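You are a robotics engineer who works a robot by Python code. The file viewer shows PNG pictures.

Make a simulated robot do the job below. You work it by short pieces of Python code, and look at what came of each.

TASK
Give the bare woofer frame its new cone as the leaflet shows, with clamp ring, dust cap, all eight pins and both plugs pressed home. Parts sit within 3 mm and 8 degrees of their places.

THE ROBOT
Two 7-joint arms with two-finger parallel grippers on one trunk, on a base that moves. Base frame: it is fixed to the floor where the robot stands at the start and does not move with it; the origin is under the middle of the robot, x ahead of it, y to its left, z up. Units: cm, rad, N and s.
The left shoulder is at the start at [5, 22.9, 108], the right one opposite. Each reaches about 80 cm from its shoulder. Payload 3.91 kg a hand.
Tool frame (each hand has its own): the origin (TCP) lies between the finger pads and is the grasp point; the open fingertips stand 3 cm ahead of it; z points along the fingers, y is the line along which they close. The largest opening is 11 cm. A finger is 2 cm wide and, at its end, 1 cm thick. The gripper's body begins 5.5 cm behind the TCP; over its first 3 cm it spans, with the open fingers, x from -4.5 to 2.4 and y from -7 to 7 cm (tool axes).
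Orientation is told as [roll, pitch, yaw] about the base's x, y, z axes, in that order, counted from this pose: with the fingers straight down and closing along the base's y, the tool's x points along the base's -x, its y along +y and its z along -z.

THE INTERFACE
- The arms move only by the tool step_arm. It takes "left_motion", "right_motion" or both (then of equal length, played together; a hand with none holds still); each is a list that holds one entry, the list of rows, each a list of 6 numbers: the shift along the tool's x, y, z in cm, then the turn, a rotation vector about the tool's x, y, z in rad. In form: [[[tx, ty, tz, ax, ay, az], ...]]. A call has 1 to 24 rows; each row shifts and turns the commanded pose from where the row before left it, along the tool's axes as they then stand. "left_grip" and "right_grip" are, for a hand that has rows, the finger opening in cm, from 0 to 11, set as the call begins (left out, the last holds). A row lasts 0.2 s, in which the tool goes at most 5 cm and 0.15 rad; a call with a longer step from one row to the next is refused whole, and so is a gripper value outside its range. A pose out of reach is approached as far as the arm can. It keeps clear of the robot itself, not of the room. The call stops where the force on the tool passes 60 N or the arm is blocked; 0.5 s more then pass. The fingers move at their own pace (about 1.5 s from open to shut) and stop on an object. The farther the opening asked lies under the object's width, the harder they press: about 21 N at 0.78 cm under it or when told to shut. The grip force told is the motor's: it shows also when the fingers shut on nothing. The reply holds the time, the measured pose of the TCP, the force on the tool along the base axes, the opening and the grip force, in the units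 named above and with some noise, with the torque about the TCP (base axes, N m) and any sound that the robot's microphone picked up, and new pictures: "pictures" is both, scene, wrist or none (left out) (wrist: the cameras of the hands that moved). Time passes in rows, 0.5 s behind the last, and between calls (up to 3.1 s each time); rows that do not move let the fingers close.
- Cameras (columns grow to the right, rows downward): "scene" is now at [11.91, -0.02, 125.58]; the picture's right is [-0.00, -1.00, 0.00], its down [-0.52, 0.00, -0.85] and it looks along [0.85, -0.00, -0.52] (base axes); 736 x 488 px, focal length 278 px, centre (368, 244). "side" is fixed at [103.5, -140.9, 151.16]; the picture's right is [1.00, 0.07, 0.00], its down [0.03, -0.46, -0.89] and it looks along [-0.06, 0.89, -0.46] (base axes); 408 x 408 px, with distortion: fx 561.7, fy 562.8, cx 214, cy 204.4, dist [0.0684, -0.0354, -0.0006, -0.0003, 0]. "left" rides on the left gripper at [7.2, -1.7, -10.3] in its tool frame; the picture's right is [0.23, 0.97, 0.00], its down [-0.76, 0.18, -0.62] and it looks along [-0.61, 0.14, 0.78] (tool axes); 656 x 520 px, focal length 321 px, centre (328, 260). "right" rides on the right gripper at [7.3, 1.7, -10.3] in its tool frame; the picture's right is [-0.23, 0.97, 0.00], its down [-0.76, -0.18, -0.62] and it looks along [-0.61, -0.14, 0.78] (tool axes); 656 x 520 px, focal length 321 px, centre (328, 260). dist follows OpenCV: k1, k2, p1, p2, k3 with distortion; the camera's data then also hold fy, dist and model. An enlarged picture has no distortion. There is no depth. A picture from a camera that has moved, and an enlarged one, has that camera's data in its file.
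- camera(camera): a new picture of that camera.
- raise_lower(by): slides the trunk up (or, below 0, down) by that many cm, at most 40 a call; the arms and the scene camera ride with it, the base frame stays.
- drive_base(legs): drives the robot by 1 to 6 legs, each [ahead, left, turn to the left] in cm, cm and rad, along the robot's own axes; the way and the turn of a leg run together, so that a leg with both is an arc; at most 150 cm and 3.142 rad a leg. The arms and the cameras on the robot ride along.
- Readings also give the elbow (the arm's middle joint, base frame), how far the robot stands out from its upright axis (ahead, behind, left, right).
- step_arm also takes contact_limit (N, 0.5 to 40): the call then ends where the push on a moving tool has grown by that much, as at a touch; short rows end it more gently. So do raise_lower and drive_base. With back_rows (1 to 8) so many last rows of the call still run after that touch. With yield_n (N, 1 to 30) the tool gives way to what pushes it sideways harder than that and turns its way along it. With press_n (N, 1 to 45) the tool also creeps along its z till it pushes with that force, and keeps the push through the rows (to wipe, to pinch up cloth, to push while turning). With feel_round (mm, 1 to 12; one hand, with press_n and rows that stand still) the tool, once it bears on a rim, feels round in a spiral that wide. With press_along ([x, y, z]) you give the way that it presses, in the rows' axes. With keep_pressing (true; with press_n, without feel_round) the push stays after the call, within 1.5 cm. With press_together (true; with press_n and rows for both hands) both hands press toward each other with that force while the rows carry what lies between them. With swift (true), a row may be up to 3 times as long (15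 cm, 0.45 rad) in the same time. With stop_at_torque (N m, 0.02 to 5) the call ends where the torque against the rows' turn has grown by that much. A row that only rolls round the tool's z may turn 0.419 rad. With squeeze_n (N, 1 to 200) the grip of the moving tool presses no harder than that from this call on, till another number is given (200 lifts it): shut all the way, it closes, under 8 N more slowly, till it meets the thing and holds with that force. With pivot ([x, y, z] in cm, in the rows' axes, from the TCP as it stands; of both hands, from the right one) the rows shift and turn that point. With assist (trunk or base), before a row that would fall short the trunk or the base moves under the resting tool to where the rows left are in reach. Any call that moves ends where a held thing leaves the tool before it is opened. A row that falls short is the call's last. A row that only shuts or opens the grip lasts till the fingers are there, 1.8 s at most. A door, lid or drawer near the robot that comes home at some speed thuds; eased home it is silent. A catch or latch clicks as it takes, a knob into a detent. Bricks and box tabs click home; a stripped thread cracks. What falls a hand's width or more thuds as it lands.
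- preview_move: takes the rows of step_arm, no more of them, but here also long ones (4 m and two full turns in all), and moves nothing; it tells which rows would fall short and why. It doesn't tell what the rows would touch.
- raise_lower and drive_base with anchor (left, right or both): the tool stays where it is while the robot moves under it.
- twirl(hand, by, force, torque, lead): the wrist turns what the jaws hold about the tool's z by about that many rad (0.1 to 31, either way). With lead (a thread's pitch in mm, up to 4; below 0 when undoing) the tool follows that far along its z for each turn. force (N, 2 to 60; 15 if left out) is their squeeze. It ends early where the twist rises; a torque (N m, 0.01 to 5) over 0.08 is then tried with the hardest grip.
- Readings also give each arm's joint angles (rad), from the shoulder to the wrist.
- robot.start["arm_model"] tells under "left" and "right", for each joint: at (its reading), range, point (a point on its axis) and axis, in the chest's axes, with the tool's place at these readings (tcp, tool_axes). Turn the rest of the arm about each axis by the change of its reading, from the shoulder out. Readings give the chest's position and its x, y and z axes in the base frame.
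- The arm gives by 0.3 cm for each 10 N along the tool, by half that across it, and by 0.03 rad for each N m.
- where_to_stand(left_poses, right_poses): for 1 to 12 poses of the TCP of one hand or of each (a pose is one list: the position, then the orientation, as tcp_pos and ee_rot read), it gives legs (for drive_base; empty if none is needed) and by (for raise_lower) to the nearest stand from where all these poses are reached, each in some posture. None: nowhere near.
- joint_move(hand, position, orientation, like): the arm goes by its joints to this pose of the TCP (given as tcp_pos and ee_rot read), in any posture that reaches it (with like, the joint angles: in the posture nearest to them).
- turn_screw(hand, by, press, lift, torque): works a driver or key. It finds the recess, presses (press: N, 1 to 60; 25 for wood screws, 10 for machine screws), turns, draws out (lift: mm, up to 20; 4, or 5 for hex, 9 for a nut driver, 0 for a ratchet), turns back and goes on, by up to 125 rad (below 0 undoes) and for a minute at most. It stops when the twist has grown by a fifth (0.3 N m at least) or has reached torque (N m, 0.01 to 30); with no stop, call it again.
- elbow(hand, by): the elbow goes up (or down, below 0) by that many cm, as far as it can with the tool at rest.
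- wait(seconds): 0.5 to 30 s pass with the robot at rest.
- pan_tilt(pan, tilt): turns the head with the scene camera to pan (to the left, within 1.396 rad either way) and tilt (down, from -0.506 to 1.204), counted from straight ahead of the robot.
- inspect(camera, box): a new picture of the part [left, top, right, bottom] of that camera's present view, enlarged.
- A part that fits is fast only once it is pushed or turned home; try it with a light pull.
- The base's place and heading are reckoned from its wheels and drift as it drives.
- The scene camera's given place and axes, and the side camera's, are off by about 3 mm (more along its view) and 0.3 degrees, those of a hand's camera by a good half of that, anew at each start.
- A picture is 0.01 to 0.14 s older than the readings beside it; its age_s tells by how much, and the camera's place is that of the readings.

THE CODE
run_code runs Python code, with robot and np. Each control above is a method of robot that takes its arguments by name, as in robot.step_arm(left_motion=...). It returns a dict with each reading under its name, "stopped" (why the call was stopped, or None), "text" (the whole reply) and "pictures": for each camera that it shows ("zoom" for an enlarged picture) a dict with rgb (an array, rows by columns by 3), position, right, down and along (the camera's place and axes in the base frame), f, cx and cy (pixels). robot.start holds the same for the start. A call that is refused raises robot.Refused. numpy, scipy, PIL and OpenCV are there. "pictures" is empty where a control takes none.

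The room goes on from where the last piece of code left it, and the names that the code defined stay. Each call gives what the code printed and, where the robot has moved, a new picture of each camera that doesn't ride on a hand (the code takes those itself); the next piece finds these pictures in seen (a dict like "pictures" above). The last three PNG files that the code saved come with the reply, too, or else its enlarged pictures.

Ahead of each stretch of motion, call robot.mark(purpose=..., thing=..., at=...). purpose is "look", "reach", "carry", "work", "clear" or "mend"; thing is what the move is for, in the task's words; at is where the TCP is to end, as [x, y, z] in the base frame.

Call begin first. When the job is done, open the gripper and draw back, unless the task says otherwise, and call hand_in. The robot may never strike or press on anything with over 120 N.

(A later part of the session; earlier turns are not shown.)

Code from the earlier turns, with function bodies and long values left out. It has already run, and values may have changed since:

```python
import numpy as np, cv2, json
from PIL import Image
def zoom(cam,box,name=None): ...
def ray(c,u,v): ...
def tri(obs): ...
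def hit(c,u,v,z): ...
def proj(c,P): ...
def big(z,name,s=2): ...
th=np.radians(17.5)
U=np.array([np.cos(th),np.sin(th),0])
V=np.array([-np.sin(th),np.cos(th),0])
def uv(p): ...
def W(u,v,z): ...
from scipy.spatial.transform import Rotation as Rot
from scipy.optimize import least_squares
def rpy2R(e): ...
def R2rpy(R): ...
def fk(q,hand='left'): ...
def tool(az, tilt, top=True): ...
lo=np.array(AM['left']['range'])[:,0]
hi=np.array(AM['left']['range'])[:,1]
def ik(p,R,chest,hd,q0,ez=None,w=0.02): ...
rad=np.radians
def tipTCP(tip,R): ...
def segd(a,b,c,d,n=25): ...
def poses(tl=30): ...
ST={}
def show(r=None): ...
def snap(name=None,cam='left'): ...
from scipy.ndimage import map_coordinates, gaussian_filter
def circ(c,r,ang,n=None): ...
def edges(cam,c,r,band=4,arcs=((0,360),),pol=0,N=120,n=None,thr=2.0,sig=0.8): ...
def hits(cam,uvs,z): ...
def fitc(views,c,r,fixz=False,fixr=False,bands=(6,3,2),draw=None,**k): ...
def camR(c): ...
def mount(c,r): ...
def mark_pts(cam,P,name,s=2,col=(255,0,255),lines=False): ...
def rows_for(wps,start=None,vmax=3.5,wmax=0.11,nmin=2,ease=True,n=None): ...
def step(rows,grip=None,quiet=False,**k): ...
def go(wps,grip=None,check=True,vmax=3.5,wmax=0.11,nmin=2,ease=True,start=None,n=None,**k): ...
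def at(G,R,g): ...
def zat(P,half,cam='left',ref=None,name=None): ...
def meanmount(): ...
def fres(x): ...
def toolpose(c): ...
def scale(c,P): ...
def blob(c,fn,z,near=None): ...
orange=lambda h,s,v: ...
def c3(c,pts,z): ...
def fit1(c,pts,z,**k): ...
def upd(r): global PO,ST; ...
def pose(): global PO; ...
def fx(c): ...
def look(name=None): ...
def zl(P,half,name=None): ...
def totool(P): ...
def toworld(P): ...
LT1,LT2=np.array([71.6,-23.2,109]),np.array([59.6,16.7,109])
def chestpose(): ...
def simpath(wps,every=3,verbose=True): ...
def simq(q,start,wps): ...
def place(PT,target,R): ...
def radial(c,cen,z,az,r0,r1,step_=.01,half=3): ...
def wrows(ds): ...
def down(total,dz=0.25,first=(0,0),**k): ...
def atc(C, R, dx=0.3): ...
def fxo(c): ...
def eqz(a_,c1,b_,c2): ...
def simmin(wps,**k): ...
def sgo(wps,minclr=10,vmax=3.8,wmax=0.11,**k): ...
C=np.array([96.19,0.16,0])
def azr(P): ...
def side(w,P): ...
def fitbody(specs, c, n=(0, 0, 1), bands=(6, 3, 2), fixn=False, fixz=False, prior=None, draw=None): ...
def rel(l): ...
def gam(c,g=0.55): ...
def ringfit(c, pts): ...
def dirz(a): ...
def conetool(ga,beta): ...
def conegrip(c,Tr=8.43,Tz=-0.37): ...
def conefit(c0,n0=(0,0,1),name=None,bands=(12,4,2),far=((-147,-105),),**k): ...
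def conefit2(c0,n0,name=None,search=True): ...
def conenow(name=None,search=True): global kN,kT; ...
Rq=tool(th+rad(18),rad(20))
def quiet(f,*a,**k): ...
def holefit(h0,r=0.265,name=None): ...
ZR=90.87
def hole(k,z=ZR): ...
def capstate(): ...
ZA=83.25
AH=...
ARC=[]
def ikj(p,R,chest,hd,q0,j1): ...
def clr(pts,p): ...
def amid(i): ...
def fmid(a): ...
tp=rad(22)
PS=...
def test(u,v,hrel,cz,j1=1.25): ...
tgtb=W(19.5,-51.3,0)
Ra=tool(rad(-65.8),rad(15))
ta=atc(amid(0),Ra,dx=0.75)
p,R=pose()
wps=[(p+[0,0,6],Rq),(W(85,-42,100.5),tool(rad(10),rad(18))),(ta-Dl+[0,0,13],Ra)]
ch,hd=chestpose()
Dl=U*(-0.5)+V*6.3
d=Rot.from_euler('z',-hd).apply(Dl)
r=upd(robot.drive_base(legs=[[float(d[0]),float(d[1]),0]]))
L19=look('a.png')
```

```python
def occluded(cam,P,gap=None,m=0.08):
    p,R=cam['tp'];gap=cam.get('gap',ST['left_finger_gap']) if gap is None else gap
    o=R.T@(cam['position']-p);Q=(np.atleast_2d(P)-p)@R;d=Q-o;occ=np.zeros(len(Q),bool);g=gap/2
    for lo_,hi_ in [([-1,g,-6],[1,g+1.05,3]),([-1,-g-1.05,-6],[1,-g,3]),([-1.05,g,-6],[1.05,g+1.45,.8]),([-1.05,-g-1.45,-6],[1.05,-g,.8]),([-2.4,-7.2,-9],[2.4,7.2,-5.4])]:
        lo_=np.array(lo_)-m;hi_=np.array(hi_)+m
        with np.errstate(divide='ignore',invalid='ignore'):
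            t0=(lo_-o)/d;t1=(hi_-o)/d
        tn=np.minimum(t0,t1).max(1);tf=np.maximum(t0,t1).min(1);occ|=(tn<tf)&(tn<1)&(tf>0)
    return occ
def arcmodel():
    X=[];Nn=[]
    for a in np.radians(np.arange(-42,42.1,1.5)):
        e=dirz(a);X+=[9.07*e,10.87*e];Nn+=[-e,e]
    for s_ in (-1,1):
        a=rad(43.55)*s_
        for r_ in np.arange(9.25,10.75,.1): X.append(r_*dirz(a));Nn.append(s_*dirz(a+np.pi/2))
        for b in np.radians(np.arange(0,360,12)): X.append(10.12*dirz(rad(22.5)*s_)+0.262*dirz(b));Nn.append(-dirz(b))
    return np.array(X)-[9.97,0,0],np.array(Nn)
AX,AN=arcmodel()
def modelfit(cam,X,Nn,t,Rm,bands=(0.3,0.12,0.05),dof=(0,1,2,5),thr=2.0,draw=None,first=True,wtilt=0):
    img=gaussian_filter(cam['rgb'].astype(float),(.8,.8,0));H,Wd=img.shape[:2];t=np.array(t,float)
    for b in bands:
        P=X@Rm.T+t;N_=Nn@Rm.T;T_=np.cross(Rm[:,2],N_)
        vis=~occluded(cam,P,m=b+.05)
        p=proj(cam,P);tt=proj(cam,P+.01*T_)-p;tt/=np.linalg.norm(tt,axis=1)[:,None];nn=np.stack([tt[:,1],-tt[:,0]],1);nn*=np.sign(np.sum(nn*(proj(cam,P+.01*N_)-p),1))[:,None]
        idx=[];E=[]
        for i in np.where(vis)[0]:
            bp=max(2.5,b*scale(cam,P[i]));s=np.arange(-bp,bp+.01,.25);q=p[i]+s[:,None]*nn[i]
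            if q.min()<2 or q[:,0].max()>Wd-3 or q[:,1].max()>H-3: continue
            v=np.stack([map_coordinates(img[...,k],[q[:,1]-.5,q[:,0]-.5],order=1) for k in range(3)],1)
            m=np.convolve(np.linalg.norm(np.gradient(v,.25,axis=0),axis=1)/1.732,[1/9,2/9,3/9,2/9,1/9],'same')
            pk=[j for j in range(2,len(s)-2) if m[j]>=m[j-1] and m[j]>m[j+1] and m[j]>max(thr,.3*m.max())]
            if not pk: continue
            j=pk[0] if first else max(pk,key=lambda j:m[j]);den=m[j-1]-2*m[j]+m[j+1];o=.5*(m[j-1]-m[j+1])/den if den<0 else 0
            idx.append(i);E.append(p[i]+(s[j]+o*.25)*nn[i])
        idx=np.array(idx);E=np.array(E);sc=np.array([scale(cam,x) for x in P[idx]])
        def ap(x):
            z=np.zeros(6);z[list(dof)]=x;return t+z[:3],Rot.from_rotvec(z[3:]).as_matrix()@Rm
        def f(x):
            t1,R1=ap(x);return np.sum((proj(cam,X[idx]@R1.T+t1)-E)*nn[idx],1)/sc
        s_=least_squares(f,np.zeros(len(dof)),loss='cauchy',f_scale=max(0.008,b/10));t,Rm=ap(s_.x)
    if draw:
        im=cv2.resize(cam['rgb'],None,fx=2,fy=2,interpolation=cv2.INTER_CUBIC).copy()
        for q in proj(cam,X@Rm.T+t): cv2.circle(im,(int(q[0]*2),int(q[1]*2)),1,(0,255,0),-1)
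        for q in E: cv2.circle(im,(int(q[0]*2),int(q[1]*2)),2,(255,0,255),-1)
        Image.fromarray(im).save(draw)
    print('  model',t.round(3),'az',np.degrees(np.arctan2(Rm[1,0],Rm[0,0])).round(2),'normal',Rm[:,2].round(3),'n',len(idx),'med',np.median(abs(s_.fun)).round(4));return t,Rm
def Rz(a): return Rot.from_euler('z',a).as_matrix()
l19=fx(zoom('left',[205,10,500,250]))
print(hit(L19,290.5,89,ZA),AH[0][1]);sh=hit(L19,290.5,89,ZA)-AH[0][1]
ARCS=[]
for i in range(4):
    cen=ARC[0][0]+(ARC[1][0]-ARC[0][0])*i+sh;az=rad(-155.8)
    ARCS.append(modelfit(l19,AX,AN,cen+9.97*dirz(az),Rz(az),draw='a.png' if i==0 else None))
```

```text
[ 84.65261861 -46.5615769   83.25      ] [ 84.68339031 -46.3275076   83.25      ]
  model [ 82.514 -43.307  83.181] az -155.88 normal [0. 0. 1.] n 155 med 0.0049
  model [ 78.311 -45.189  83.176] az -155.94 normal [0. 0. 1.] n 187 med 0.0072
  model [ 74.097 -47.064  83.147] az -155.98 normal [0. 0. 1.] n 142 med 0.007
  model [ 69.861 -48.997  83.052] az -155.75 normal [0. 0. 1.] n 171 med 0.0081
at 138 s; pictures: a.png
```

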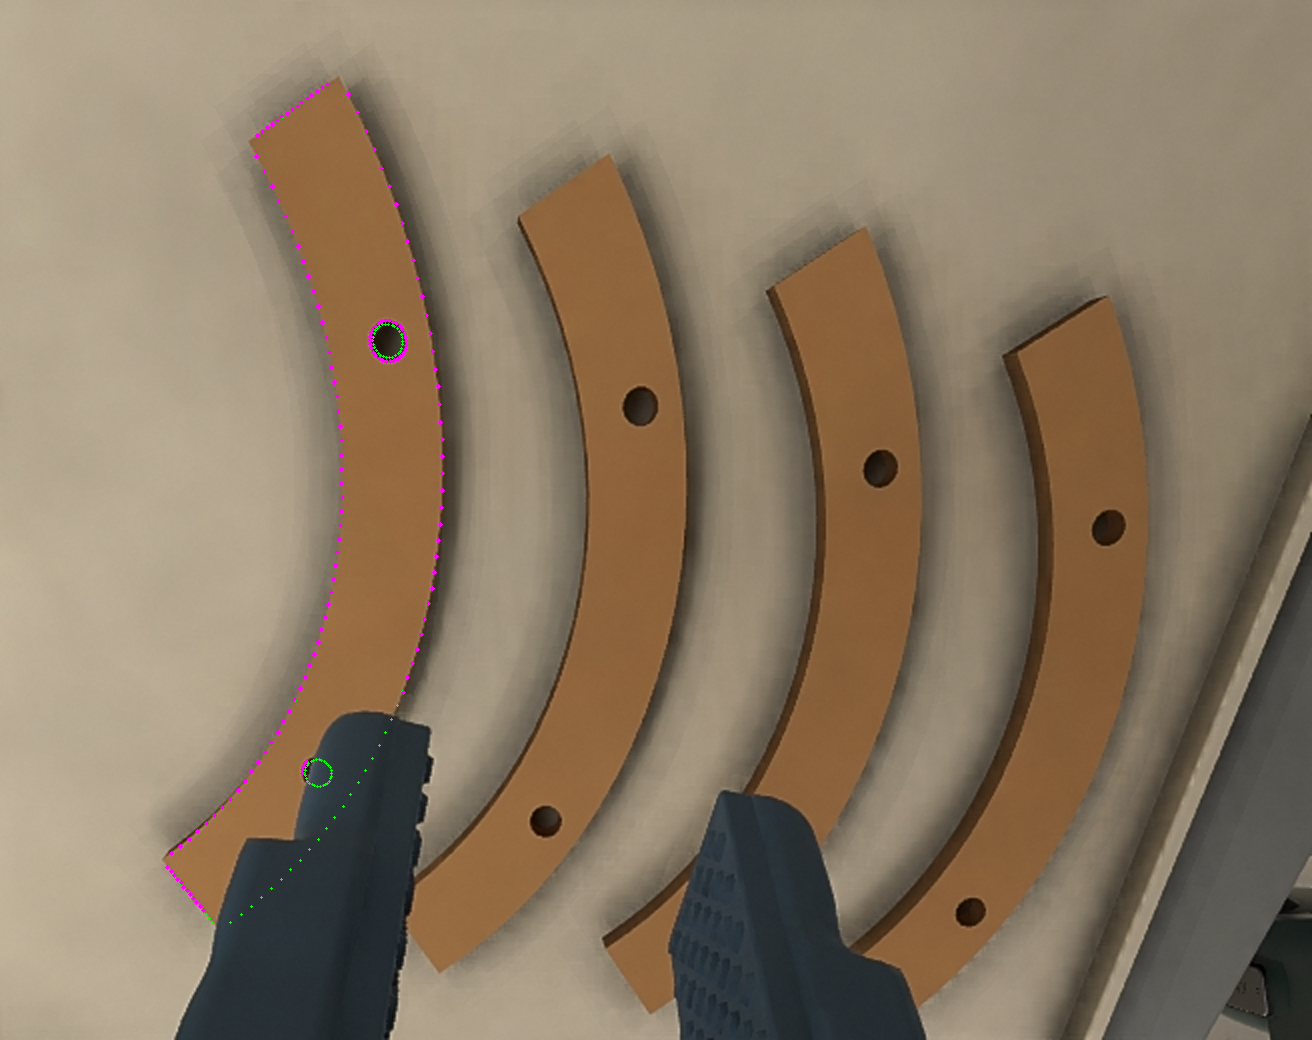

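```python
def arcmodel(rh=0.315):
    X=[];Nn=[]
    for a in np.radians(np.arange(-42,42.1,1.5)):
        e=dirz(a);X+=[9.07*e,10.87*e];Nn+=[-e,e]
    for s_ in (-1,1):
        a=rad(43.55)*s_
        for r_ in np.arange(9.25,10.75,.1): X.append(r_*dirz(a));Nn.append(s_*dirz(a+np.pi/2))
        for b in np.radians(np.arange(0,360,12)): X.append(10.12*dirz(rad(22.5)*s_)+rh*dirz(b));Nn.append(-dirz(b))
    return np.array(X)-[9.97,0,0],np.array(Nn)
print(fitc([l19],hit(L19,290.5,89,83.2),0.31,fixz=True,bands=(3,2),N=40))
AX,AN=arcmodel()
ARCS=[modelfit(l19,AX,AN,*a,bands=(0.12,0.05)) for a in ARCS]
def arcgrip(t,Rm,phi,sgn,tilt,depth=0.42,dx=0.4):
    # grip at phi from the arc's middle; sgn +1: tool x along the counter-clockwise tangent
    az=np.arctan2(Rm[1,0],Rm[0,0])+phi;G=t+Rm@(9.97*dirz(phi)-[9.97,0,0])-[0,0,depth];R=tool(az+sgn*np.pi/2,tilt)
    return (atc(G,R,dx) if abs(tilt)>1e-3 else G-3*R[:,2]),R
C=np.array([96.16,-0.03,0])
def farc(a): return C+9.97*dirz(rad(a))+[0,0,ZR+0.8],Rz(rad(a))
ch,hd=chestpose()
for nm,i,fa_,phi,sgn,tilt,j7a,j7b in [('FR',0,339.7,-10,1,22,.3,1.3),('FR',3,339.7,-10,1,22,.3,1.3),('FLtop',1,69.7,15,-1,22,-2.6,-.6),('FLtop',3,69.7,15,-1,22,-2.6,-.6),('FLbelow',1,69.7,15,1,-22,.6,2.4),('NL',2,159.7,0,1,0,.6,-1.9),('NR',3,249.7,0,1,0,.8,0)]:
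    for w,(p,R),j7 in (('pick',arcgrip(*ARCS[i],rad(phi),sgn,rad(tilt)),j7a),('place',arcgrip(*farc(fa_),rad(phi),sgn,rad(tilt)),j7b)):
        q,e,pts=ikj(p,R,ch,hd,np.array([1.25,1.3,-1.8,1.4,-1.8,.9,j7]),1.2)
        print(f'{nm} {i} {w:5s} e={e:.2f} q={q.round(2)} elbow={uv(pts[3]).round(0)} wrist={uv(pts[5]).round(0)} d={np.linalg.norm(pts[5]-pts[1]):.1f} clr={clr(pts,p):.1f}')
```

```text
circle [ 84.654 -46.587  83.2  ] r 0.319 n [40] med res 0.003
(array([ 84.65423768, -46.58712325,  83.2       ]), np.float64(0.3186834188770152))
  model [ 82.513 -43.307  83.181] az -155.89 normal [0. 0. 1.] n 157 med 0.0038
  model [ 78.308 -45.188  83.175] az -155.93 normal [0. 0. 1.] n 190 med 0.0051
  model [ 74.098 -47.065  83.152] az -155.99 normal [0. 0. 1.] n 142 med 0.0049
  model [ 69.898 -48.948  83.171] az -155.92 normal [0. 0. 1.] n 173 med 0.0057
FR 0 pick  e=0.00 q=[ 1.2   1.18 -1.96  1.81 -2.01  0.53  0.13] elbow=[ 68. -33. 122.] wrist=[ 66. -57. 104.] d=40.8 clr=6.8
FR 0 place e=0.00 q=[ 1.2   1.27 -1.69  0.86 -1.75  1.04  1.39] elbow=[ 67. -31. 124.] wrist=[ 93. -42. 112.] d=57.2 clr=14.6
FR 3 pick  e=0.00 q=[ 1.2   0.99 -2.1   2.11 -2.62  0.74  0.91] elbow=[ 68. -39. 120.] wrist=[ 52. -58. 104.] d=33.7 clr=5.5
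FR 3 place e=0.00 q=[ 1.2   1.27 -1.69  0.86 -1.75  1.04  1.39] elbow=[ 67. -31. 124.] wrist=[ 93. -42. 112.] d=57.2 clr=14.6
FLtop 1 pick  e=0.00 q=[ 1.2   0.61 -1.79  1.29 -1.59  1.42 -2.71] elbow=[ 66. -50. 118.] wrist=[ 65. -76. 104.] d=51.1 clr=10.6
FLtop 1 place e=0.00 q=[ 1.2   1.6  -2.1   0.76 -0.52  0.7  -0.75] elbow=[ 63. -22. 127.] wrist=[ 88. -17. 112.] d=58.1 clr=16.1
FLtop 3 pick  e=0.00 q=[ 1.2   0.53 -1.84  1.48 -1.61  1.39 -2.43] elbow=[ 64. -52. 118.] wrist=[ 55. -77. 104.] d=47.8 clr=11.3
FLtop 3 place e=0.00 q=[ 1.2   1.6  -2.1   0.76 -0.52  0.7  -0.75] elbow=[ 63. -22. 127.] wrist=[ 88. -17. 112.] d=58.1 clr=16.1
FLbelow 1 pick  e=0.00 q=[ 1.2   0.61 -1.79  1.29 -1.59  1.42  0.43] elbow=[ 66. -50. 118.] wrist=[ 65. -76. 104.] d=51.1 clr=10.6
FLbelow 1 place e=0.00 q=[ 1.2   1.6  -2.1   0.76 -0.52  0.7   2.39] elbow=[ 63. -22. 127.] wrist=[ 88. -17. 112.] d=58.1 clr=16.1
NL 2 pick  e=0.00 q=[ 1.2   0.84 -1.89  1.84 -2.01  1.08  0.62] elbow=[ 68. -43. 120.] wrist=[ 57. -67. 105.] d=40.1 clr=9.6
NL 2 place e=0.00 q=[ 1.2   1.81 -1.87  1.27 -1.25  0.98 -1.95] elbow=[ 59. -18. 130.] wrist=[ 84. -23. 113.] d=51.4 clr=15.8
NR 3 pick  e=0.00 q=[ 1.2   0.76 -1.93  1.91 -2.07  1.11  0.78] elbow=[ 67. -46. 119.] wrist=[ 52. -68. 105.] d=38.6 clr=10.0
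NR 3 place e=0.00 q=[ 1.2   1.59 -1.72  1.35 -1.44  1.07 -0.02] elbow=[ 63. -23. 127.] wrist=[ 86. -37. 113.] d=50.1 clr=16.5
at 138 s; pictures: none, as the robot has not moved
```

```python
phi,sgn,tilt=rad(-8),1,rad(20)
pg,Rg_=arcgrip(*ARCS[0],phi,sgn,tilt)
robot.mark(purpose='reach',thing='gasket arc',at=list(pg))
upd(robot.elbow(hand='left',by=6));show()
simmin([(pg+[0,0,4],Rg_),(pg,Rg_)])
```

```text
t 139.9 stop None tcp [79.07, -42.65, 98.98] [-0.004, 0.262, 1.993] F [0.0, -0.6, 0.4] gap 2.94 0.1 
   q [1.911, 1.194, -2.346, 2.152, -1.864, 0.888, 0.489] elb [ 67.91 -33.12 130.67] chest [30.87, -43.0, 127.83]
   >> ['stops so far: 1']
  sim err 0.00 clr 8.9 dmax 40.8 rows 5 q [ 1.54  1.06 -2.39  1.81 -2.03  0.43  0.35]
at 140 s; pictures: scene, side
```

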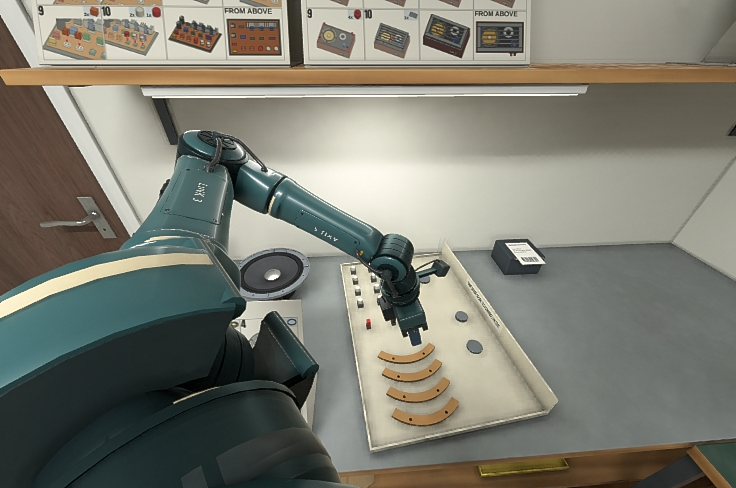

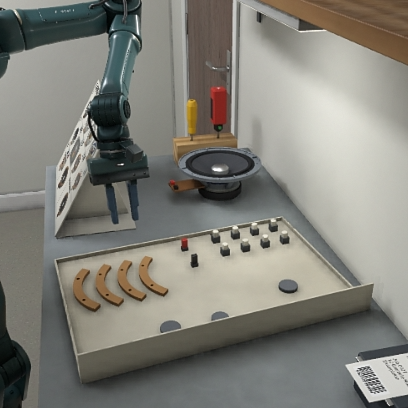

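```python
def arcsee(t,Rm,name=None,dof=(0,1,2,5),bands=(0.3,0.12,0.05)):
    ref=look();P=AX@Rm.T+t;q=proj(ref,P[~occluded(ref,P)]);x0,y0=np.maximum(q.min(0)-15,0);x1,y1=np.minimum(q.max(0)+15,[656,520])
    v=fx(zoom('left',[x0,y0,x1,y1]));return modelfit(v,AX,AN,t,Rm,dof=dof,draw=name,bands=bands)
def arcpick(i,phi,sgn,tilt):
    global aT,aR
    t,Rm=arcsee(*ARCS[i]);pg,Rg_=arcgrip(t,Rm,phi,sgn,tilt)
    go([(pg,Rg_)],vmax=1.2)
    step([[0]*6],grip=0,squeeze_n=200)
    t,Rm=arcsee(t,Rm,name='a.png',dof=(0,1,2,3,4,5));p,R=pose();aT=totool(t);aR=R.T@Rm
    low=min((p+R@np.array([x,0,3]))[2] for x in(-1,1));print('fingers under the top by',(t[2]-low).round(2))
sgo([(pg+[0,0,3],Rg_)],minclr=8.5,vmax=3)
arcpick(0,phi,sgn,tilt)
```

```text
sim err 0.00 clr 9.8 dmax 39.1 rows 5 q [ 1.64  1.11 -2.41  1.89 -1.96  0.49  0.3 ]
t 141.3 stop None tcp [81.88, -41.46, 89.07] [0.0, 0.347, 1.851] F [1.0, 0.1, -0.8] gap 2.94 0.1 
   q [1.447, 1.178, -2.152, 1.888, -1.974, 0.593, 0.223] elb [ 67.97 -33.92 125.24] chest [30.83, -42.98, 127.82]
   >> ["left joints allow a turn about the tool's z of: [3.316, -2.793]", 'stops so far: 1']
  model [ 82.485 -43.288  83.273] az -155.94 normal [0. 0. 1.] n 167 med 0.0045
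t 142.5 stop None tcp [81.77, -41.51, 86.03] [0.0, 0.347, 1.853] F [0.5, -0.5, -0.3] gap 2.94 0.0 
   q [1.363, 1.122, -2.149, 1.813, -2.026, 0.527, 0.265] elb [ 68.28 -35.71 123.58] chest [30.81, -42.98, 127.82]
   >> ["left joints allow a turn about the tool's z of: [3.491, -2.793]", 'stops so far: 1']
t 143.0 stop None tcp [81.75, -41.53, 86.04] [0.0, 0.347, 1.853] F [-0.4, 0.2, 0.6] gap 1.57 20.9 
   q [1.363, 1.122, -2.149, 1.815, -2.026, 0.525, 0.265] elb [ 68.28 -35.71 123.58] chest [30.81, -42.98, 127.82]
   >> ["left joints allow a turn about the tool's z of: [3.491, -2.793]", 'stops so far: 1']
  model [ 82.408 -43.266  83.259] az -153.71 normal [-0.001  0.004  1.   ] n 110 med 0.0035
fingers under the top by 0.4
at 143 s; pictures: scene, side, a.png
```

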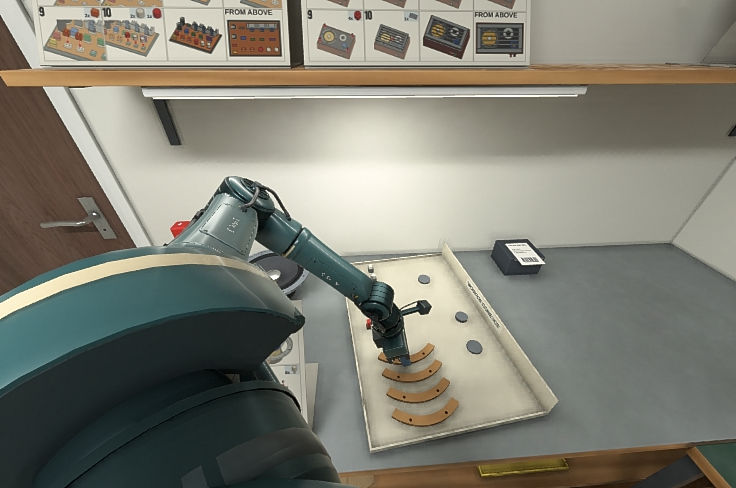

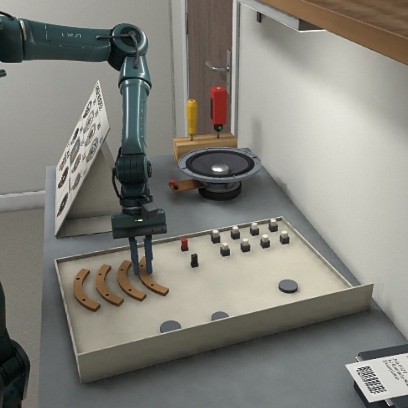

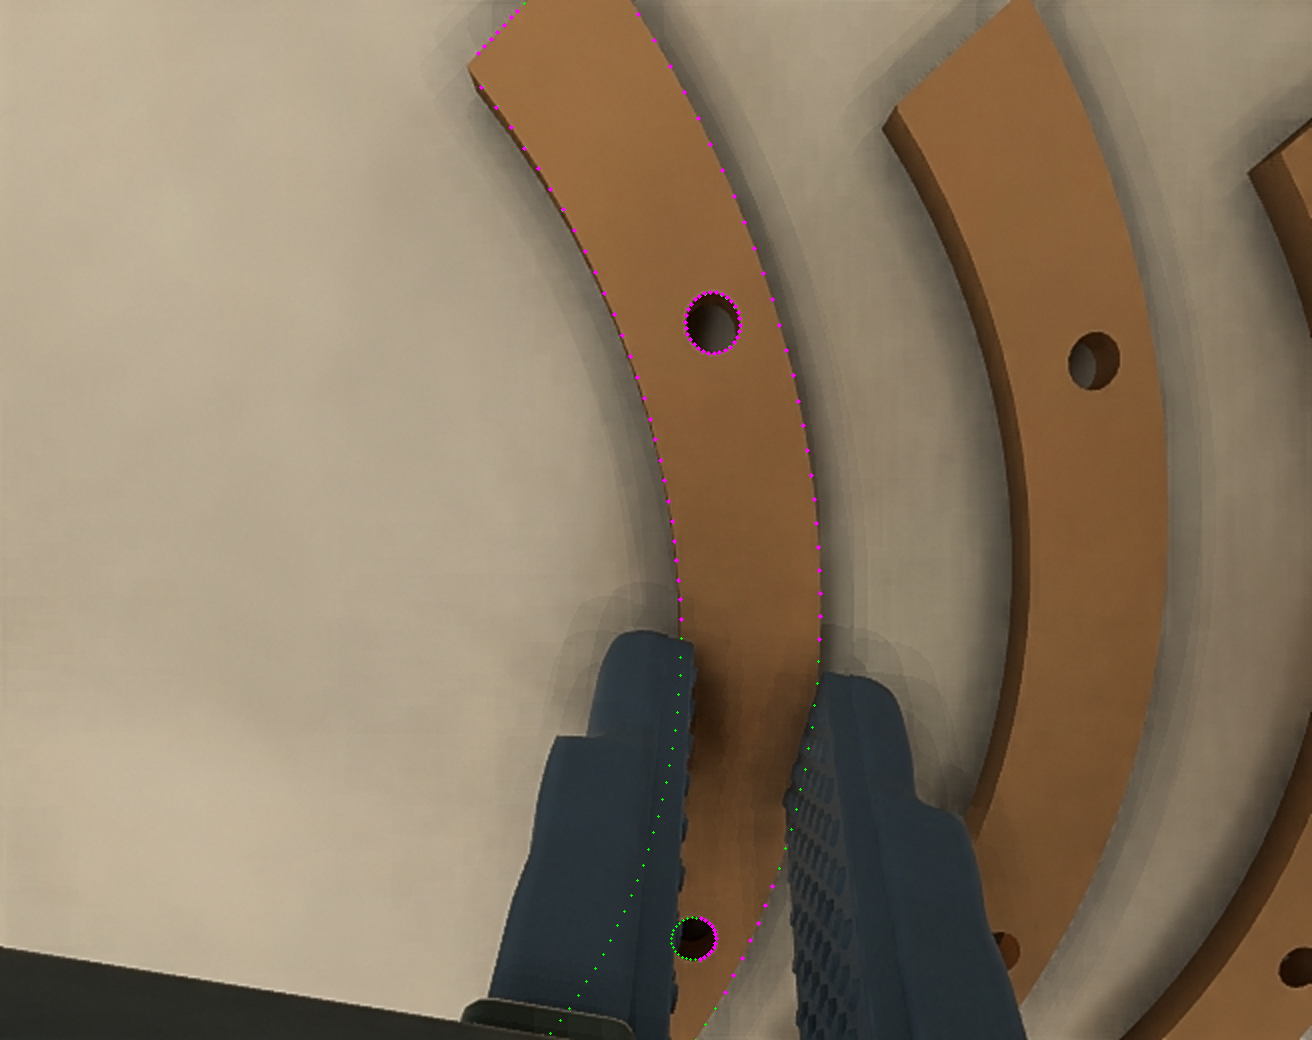

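```python
def arcpose(t,Rm): R=Rm@aR.T;return t-R@aT,R
tF,RF=farc(339.7)
p1,R1=arcpose(tF-2.2*RF[:,0]+[0,0,2.2],RF)
p,R=pose();print(R2rpy(R1))
robot.mark(purpose='carry',thing='gasket arc',at=list(arcpose(tF,RF)[0]))
wps=[(p+[0,0,4],R),(p+[4,0,11],tool(rad(-62),tilt)),(W(84,-54,99.5),tool(rad(-5),tilt)),(p1+[0,0,3]-V*3-U*1,tool(rad(52),tilt)),(p1,R1)]
sgo(wps,minclr=8,wmax=0.125)
L20=look();big(gam(L20,.8),'a.png')
```

```text
[-0.00022013  0.34363803 -2.10148881]
  sim err 0.00 clr 8.1 dmax 55.7 rows 25 q [ 1.52  1.37 -2.05  0.98 -1.64  1.04  1.38]
t 149.2 stop None tcp [102.92, -4.45, 96.66] [0.001, 0.348, -2.101] F [0.6, -0.5, -0.8] gap 1.56 20.9 
   q [1.422, 1.36, -1.939, 0.962, -1.662, 1.038, 1.379] elb [ 66.42 -28.58 126.48] chest [30.77, -42.89, 128.45]
   >> ["left joints allow a turn about the tool's z of: [4.363, -1.571]", 'stops so far: 1']
at 149 s; pictures: scene, side, a.png
```

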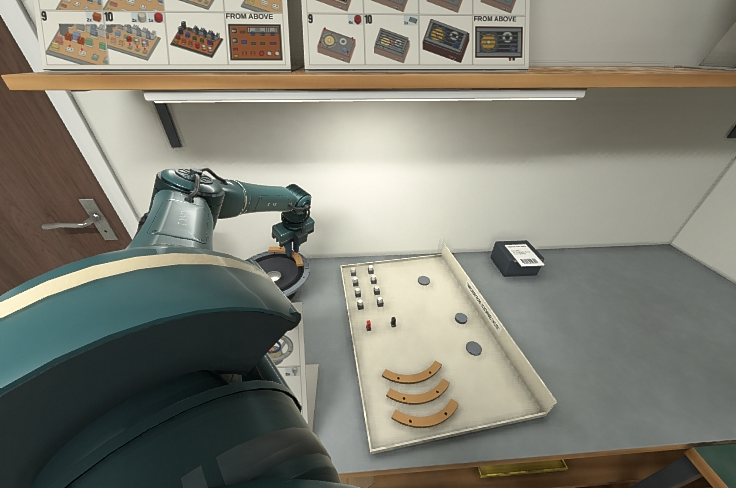

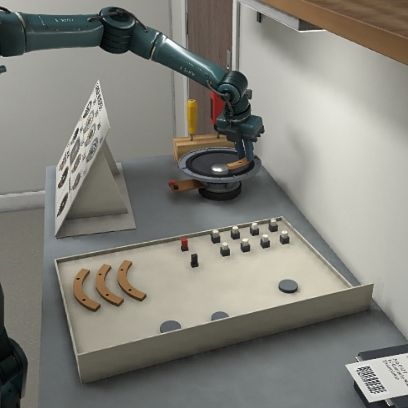

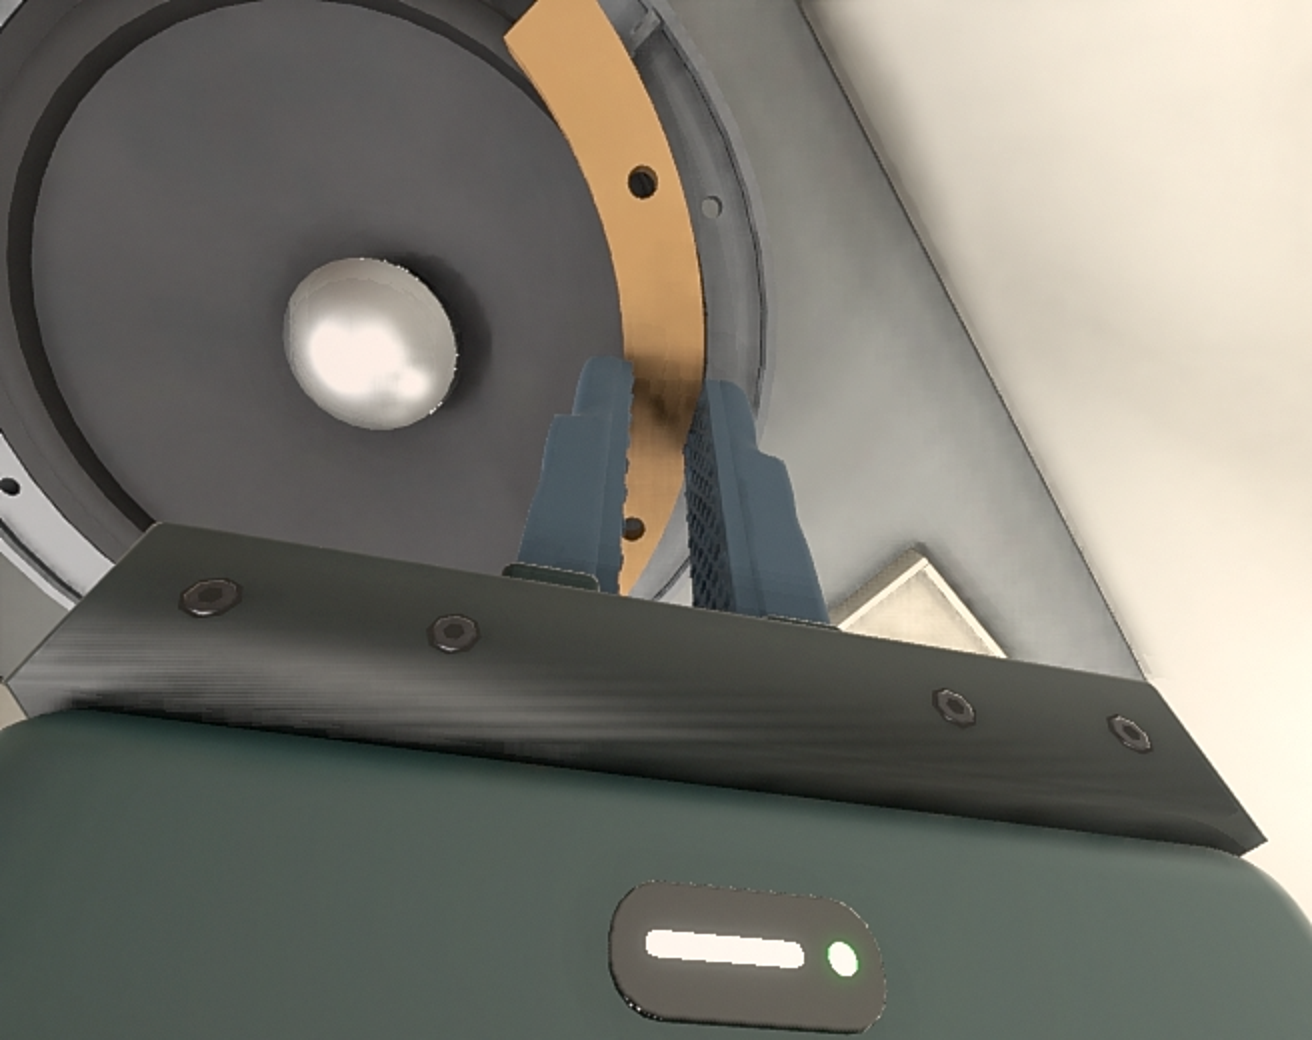

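```python
def holefit(h0,r=0.265,name=None,pol=0,bands=(16,8,4,2)):
    v=zl(h0,1.5)
    c,rr=quiet(fitc,[v],h0,r,fixz=True,fixr=True,bands=bands,N=48,pol=pol,draw=name)
    c,rr=quiet(fitc,[v],c,r,fixz=True,bands=(2,),N=48,pol=pol,draw=name)
    return c,rr
h0,r0=holefit(hit(L20,356,103.5,ZR),name='a.png',bands=(8,4,2));h4,r4=holefit(hit(L20,5,243,ZR),name='b.png',bands=(8,4,2))
print(h0,r0,h4,r4,np.linalg.norm(h0-h4),(h0+h4)/2,np.degrees(np.arctan2(*(h0-h4)[1::-1])))
def visarcs(cam,c,r,extra=None,stepd=3):
    an=np.arange(0,360,stepd);P=circ(c,r,np.radians(an+stepd/2));q=proj(cam,P);ok=~occluded(cam,P,m=.3)&(q.min(1)>6)&(q[:,0]<cam['rgb'].shape[1]-6)&(q[:,1]<cam['rgb'].shape[0]-6)
    if extra is not None: ok&=extra(P)
    out=[];i=0
    while i<len(an):
        if ok[i]:
            j=i
            while j+1<len(an) and ok[j+1]: j+=1
            if j-i>=2: out.append((an[i],an[j]+stepd))
            i=j
        i+=1
    return tuple(out)
def notbehindarc(cam):
    def f(P):
        p,R=cam['tp'];t=p+R@aT;Rm=R@aR;o=cam['position'];ok=np.ones(len(P),bool)
        for h in (0,-0.8):
            d=P-o;Q=o+d*(((t[2]+h)-o[2])/d[:,2])[:,None];L=(Q-t)@Rm+[9.97,0,0];r=np.hypot(L[:,0],L[:,1]);a=np.degrees(np.arctan2(L[:,1],L[:,0]))
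            ok&=~((r>8.75)&(r<11.2)&(abs(a)<46))
        return ok
    return f
def coneref(c0,held=True,name=None,bands=(8,4,2)):
    ref=look();P=circ(c0,7.72,np.radians(np.arange(0,360,5)));q=proj(ref,P[~occluded(ref,P)]);x0,y0=np.maximum(q.min(0)-10,0);x1,y1=np.minimum(q.max(0)+10,[656,330])
    v=gam(fx(zoom('left',[x0,y0,x1,y1])));cam=v['position']
    def ex(P):
        e=P-c0;e[:,2]=0;e/=np.linalg.norm(e,axis=1)[:,None];d=cam-P;ok=(np.sum(d*e,1)/d[:,2])<0.25   # inner face seen from the camera
        return ok&(notbehindarc(v)(P) if held else True)
    return fitbody([(v,7.72,0,dict(arcs=visarcs(v,c0,7.72,ex),pol=-1,N=240))],c0,bands=bands,fixn=True,draw=name)[0]
E0=coneref(np.array([*((h0+h4)/2)[:2],90.61]),name='c.png')
```

```text
[106.34203735   0.38857282  90.87      ] 0.2662651876875213 [86.14119399 -0.4106904  90.87      ] 0.2642084283519167 20.216648937043278 [96.24161567 -0.01105879 90.87      ] 2.2657734806935785
  body [96.227 -0.002 90.622] normal [0. 0. 1.] n [82] med 0.004
at 149 s; pictures: a.png, b.png, c.png
```

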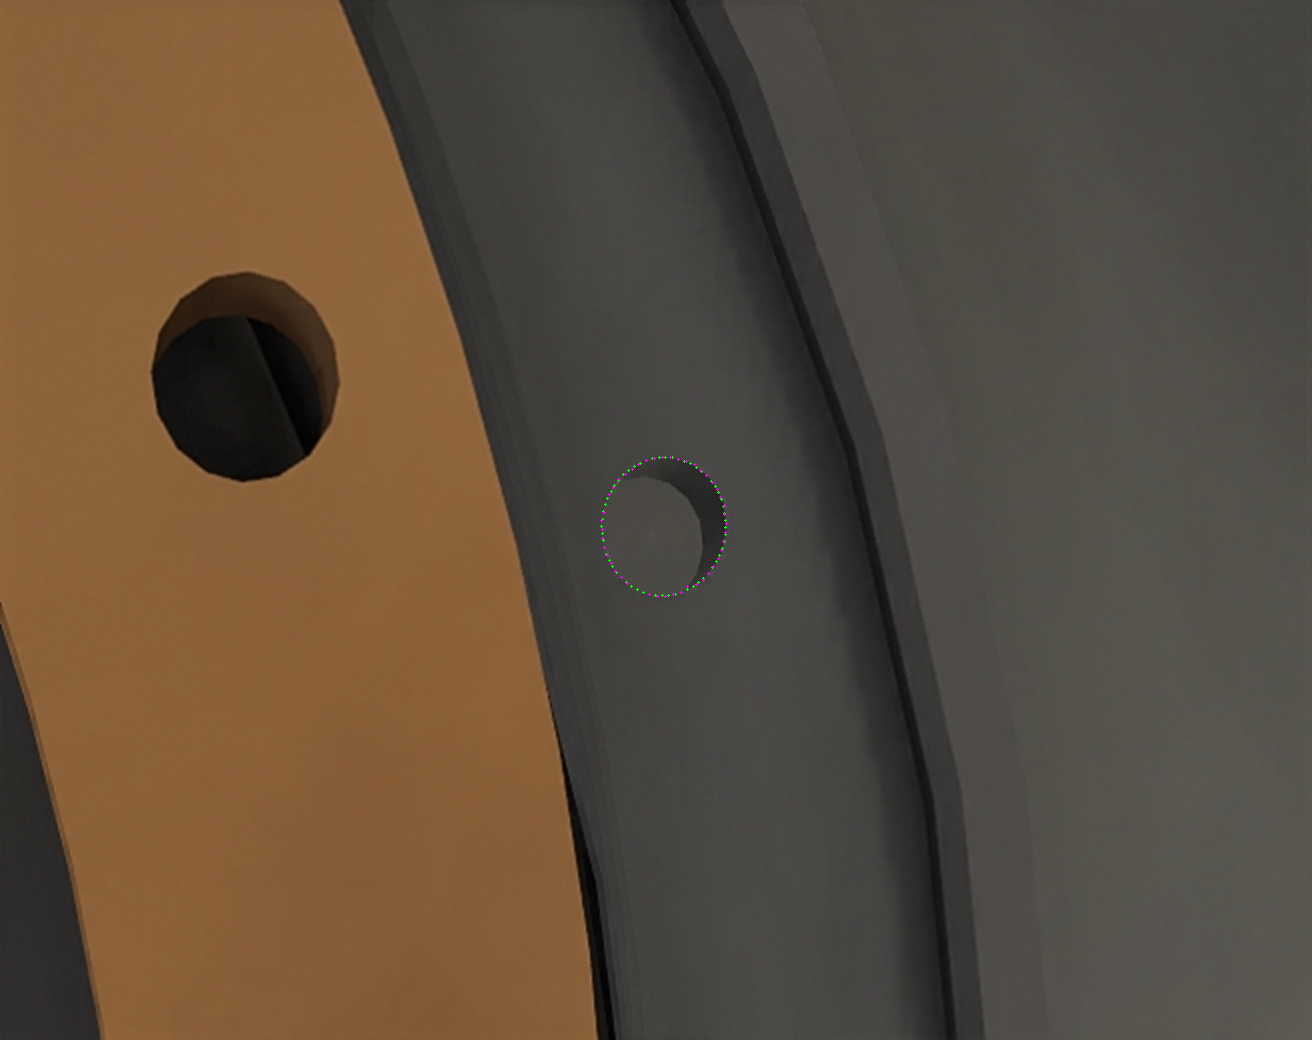

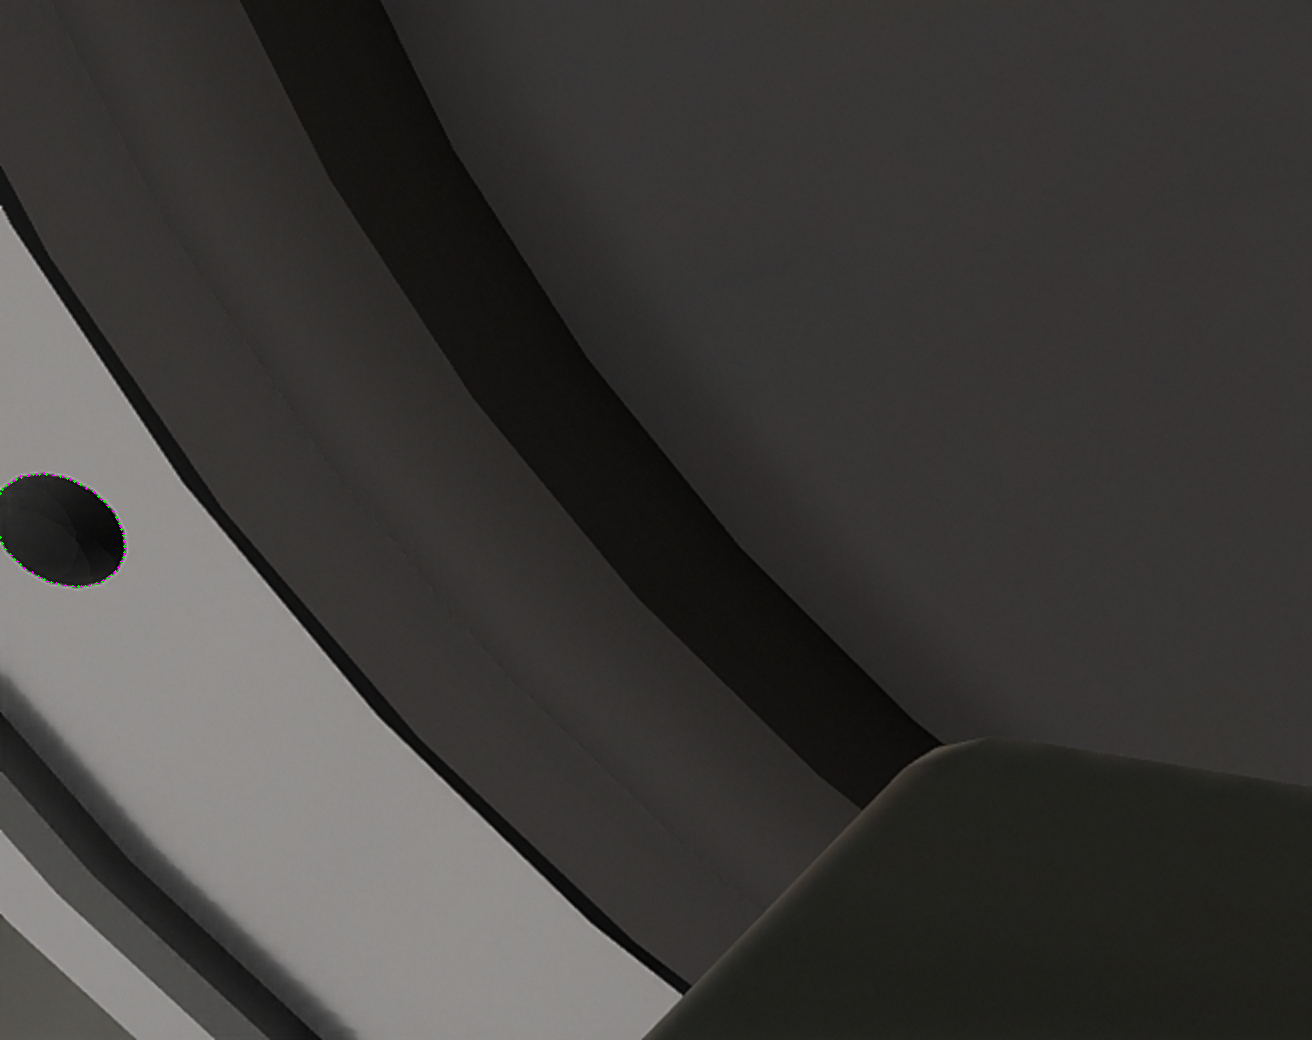

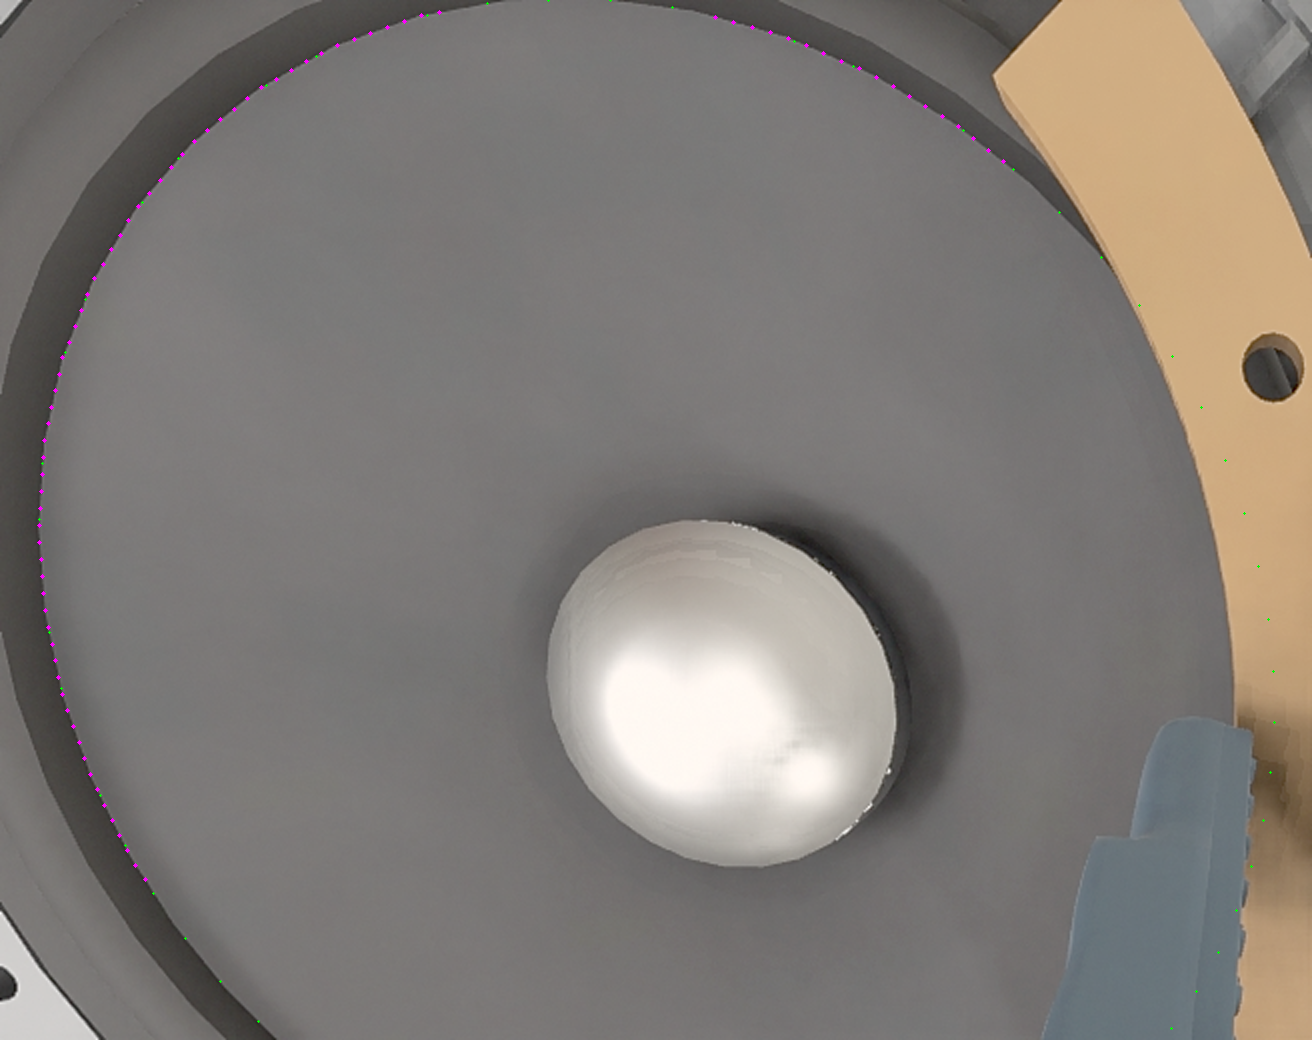

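```python
HA=2.25;EOFF=np.array([0.008,-0.007,0.23]);FCN=E0+EOFF
def locate(held=True,**k):
    global FCN
    FCN=coneref(FCN-EOFF,held=held,**k)+EOFF;return FCN
def farc(k): a=rad(HA+22.5+45+90*k);return FCN+9.97*dirz(a)+[0,0,0.8],Rz(a)   # k: 0 far left, 1 near left, 2 near right, 3 far right
def archeld(name=None,bands=(0.15,0.06)):
    global aT,aR
    p,R=pose();t,Rm=arcsee(p+R@aT,R@aR,name=name,dof=(0,1,2,3,4,5),bands=bands);aT=totool(t);aR=R.T@Rm;return t,Rm
def arcerr(k,t,Rm):
    tF,RF=farc(k);hs=[np.array([10.12*np.cos(rad(22.5))-9.97,s_*10.12*np.sin(rad(22.5)),0]) for s_ in(-1,1)]
    print('  hole errors (radial, along, up):',[(RF.T@(t+Rm@h-tF-RF@h)).round(3) for h in hs])
print(aT);t,Rm=archeld();print(aT)
tF,RF=farc(3);p2,R2=arcpose(tF+[0,0,0.6],RF);p,R=pose()
go([((p+p2)/2+[0,0,.35],R2),(p2,R2)],vmax=1.0)
locate();t,Rm=archeld('a.png');arcerr(3,t,Rm)
big(zoom('side',[195,135,275,215]),'c.png')
```

```text
[ 0.79705658 -0.0818659   3.22302699]
  model [103.736  -2.762  93.88 ] az -20.33 normal [-0.031 -0.003  1.   ] n 110 med 0.0053
[ 0.80177991 -0.08807804  3.18744057]
t 150.6 stop None tcp [104.59, -4.95, 94.95] [-0.018, 0.328, -2.109] F [-0.1, -0.1, 0.1] gap 1.56 20.9 
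   q [1.34, 1.229, -1.923, 0.75, -1.538, 1.028, 1.272] elb [ 67.62 -32.43 125.01] chest [30.79, -42.89, 128.45]
   >> ["left joints allow a turn about the tool's z of: [4.189, -1.745]", 'stops so far: 1']
  body [96.222  0.163 90.613] normal [0. 0. 1.] n [43] med 0.0028
  model [105.49   -3.4    92.312] az -20.27 normal [-0.014  0.004  1.   ] n 110 med 0.0054
  hole errors (radial, along, up): [array([-0.052, -0.131,  0.657]), array([-0.05 , -0.131,  0.663])]
at 151 s; pictures: scene, side, a.png, c.png
```

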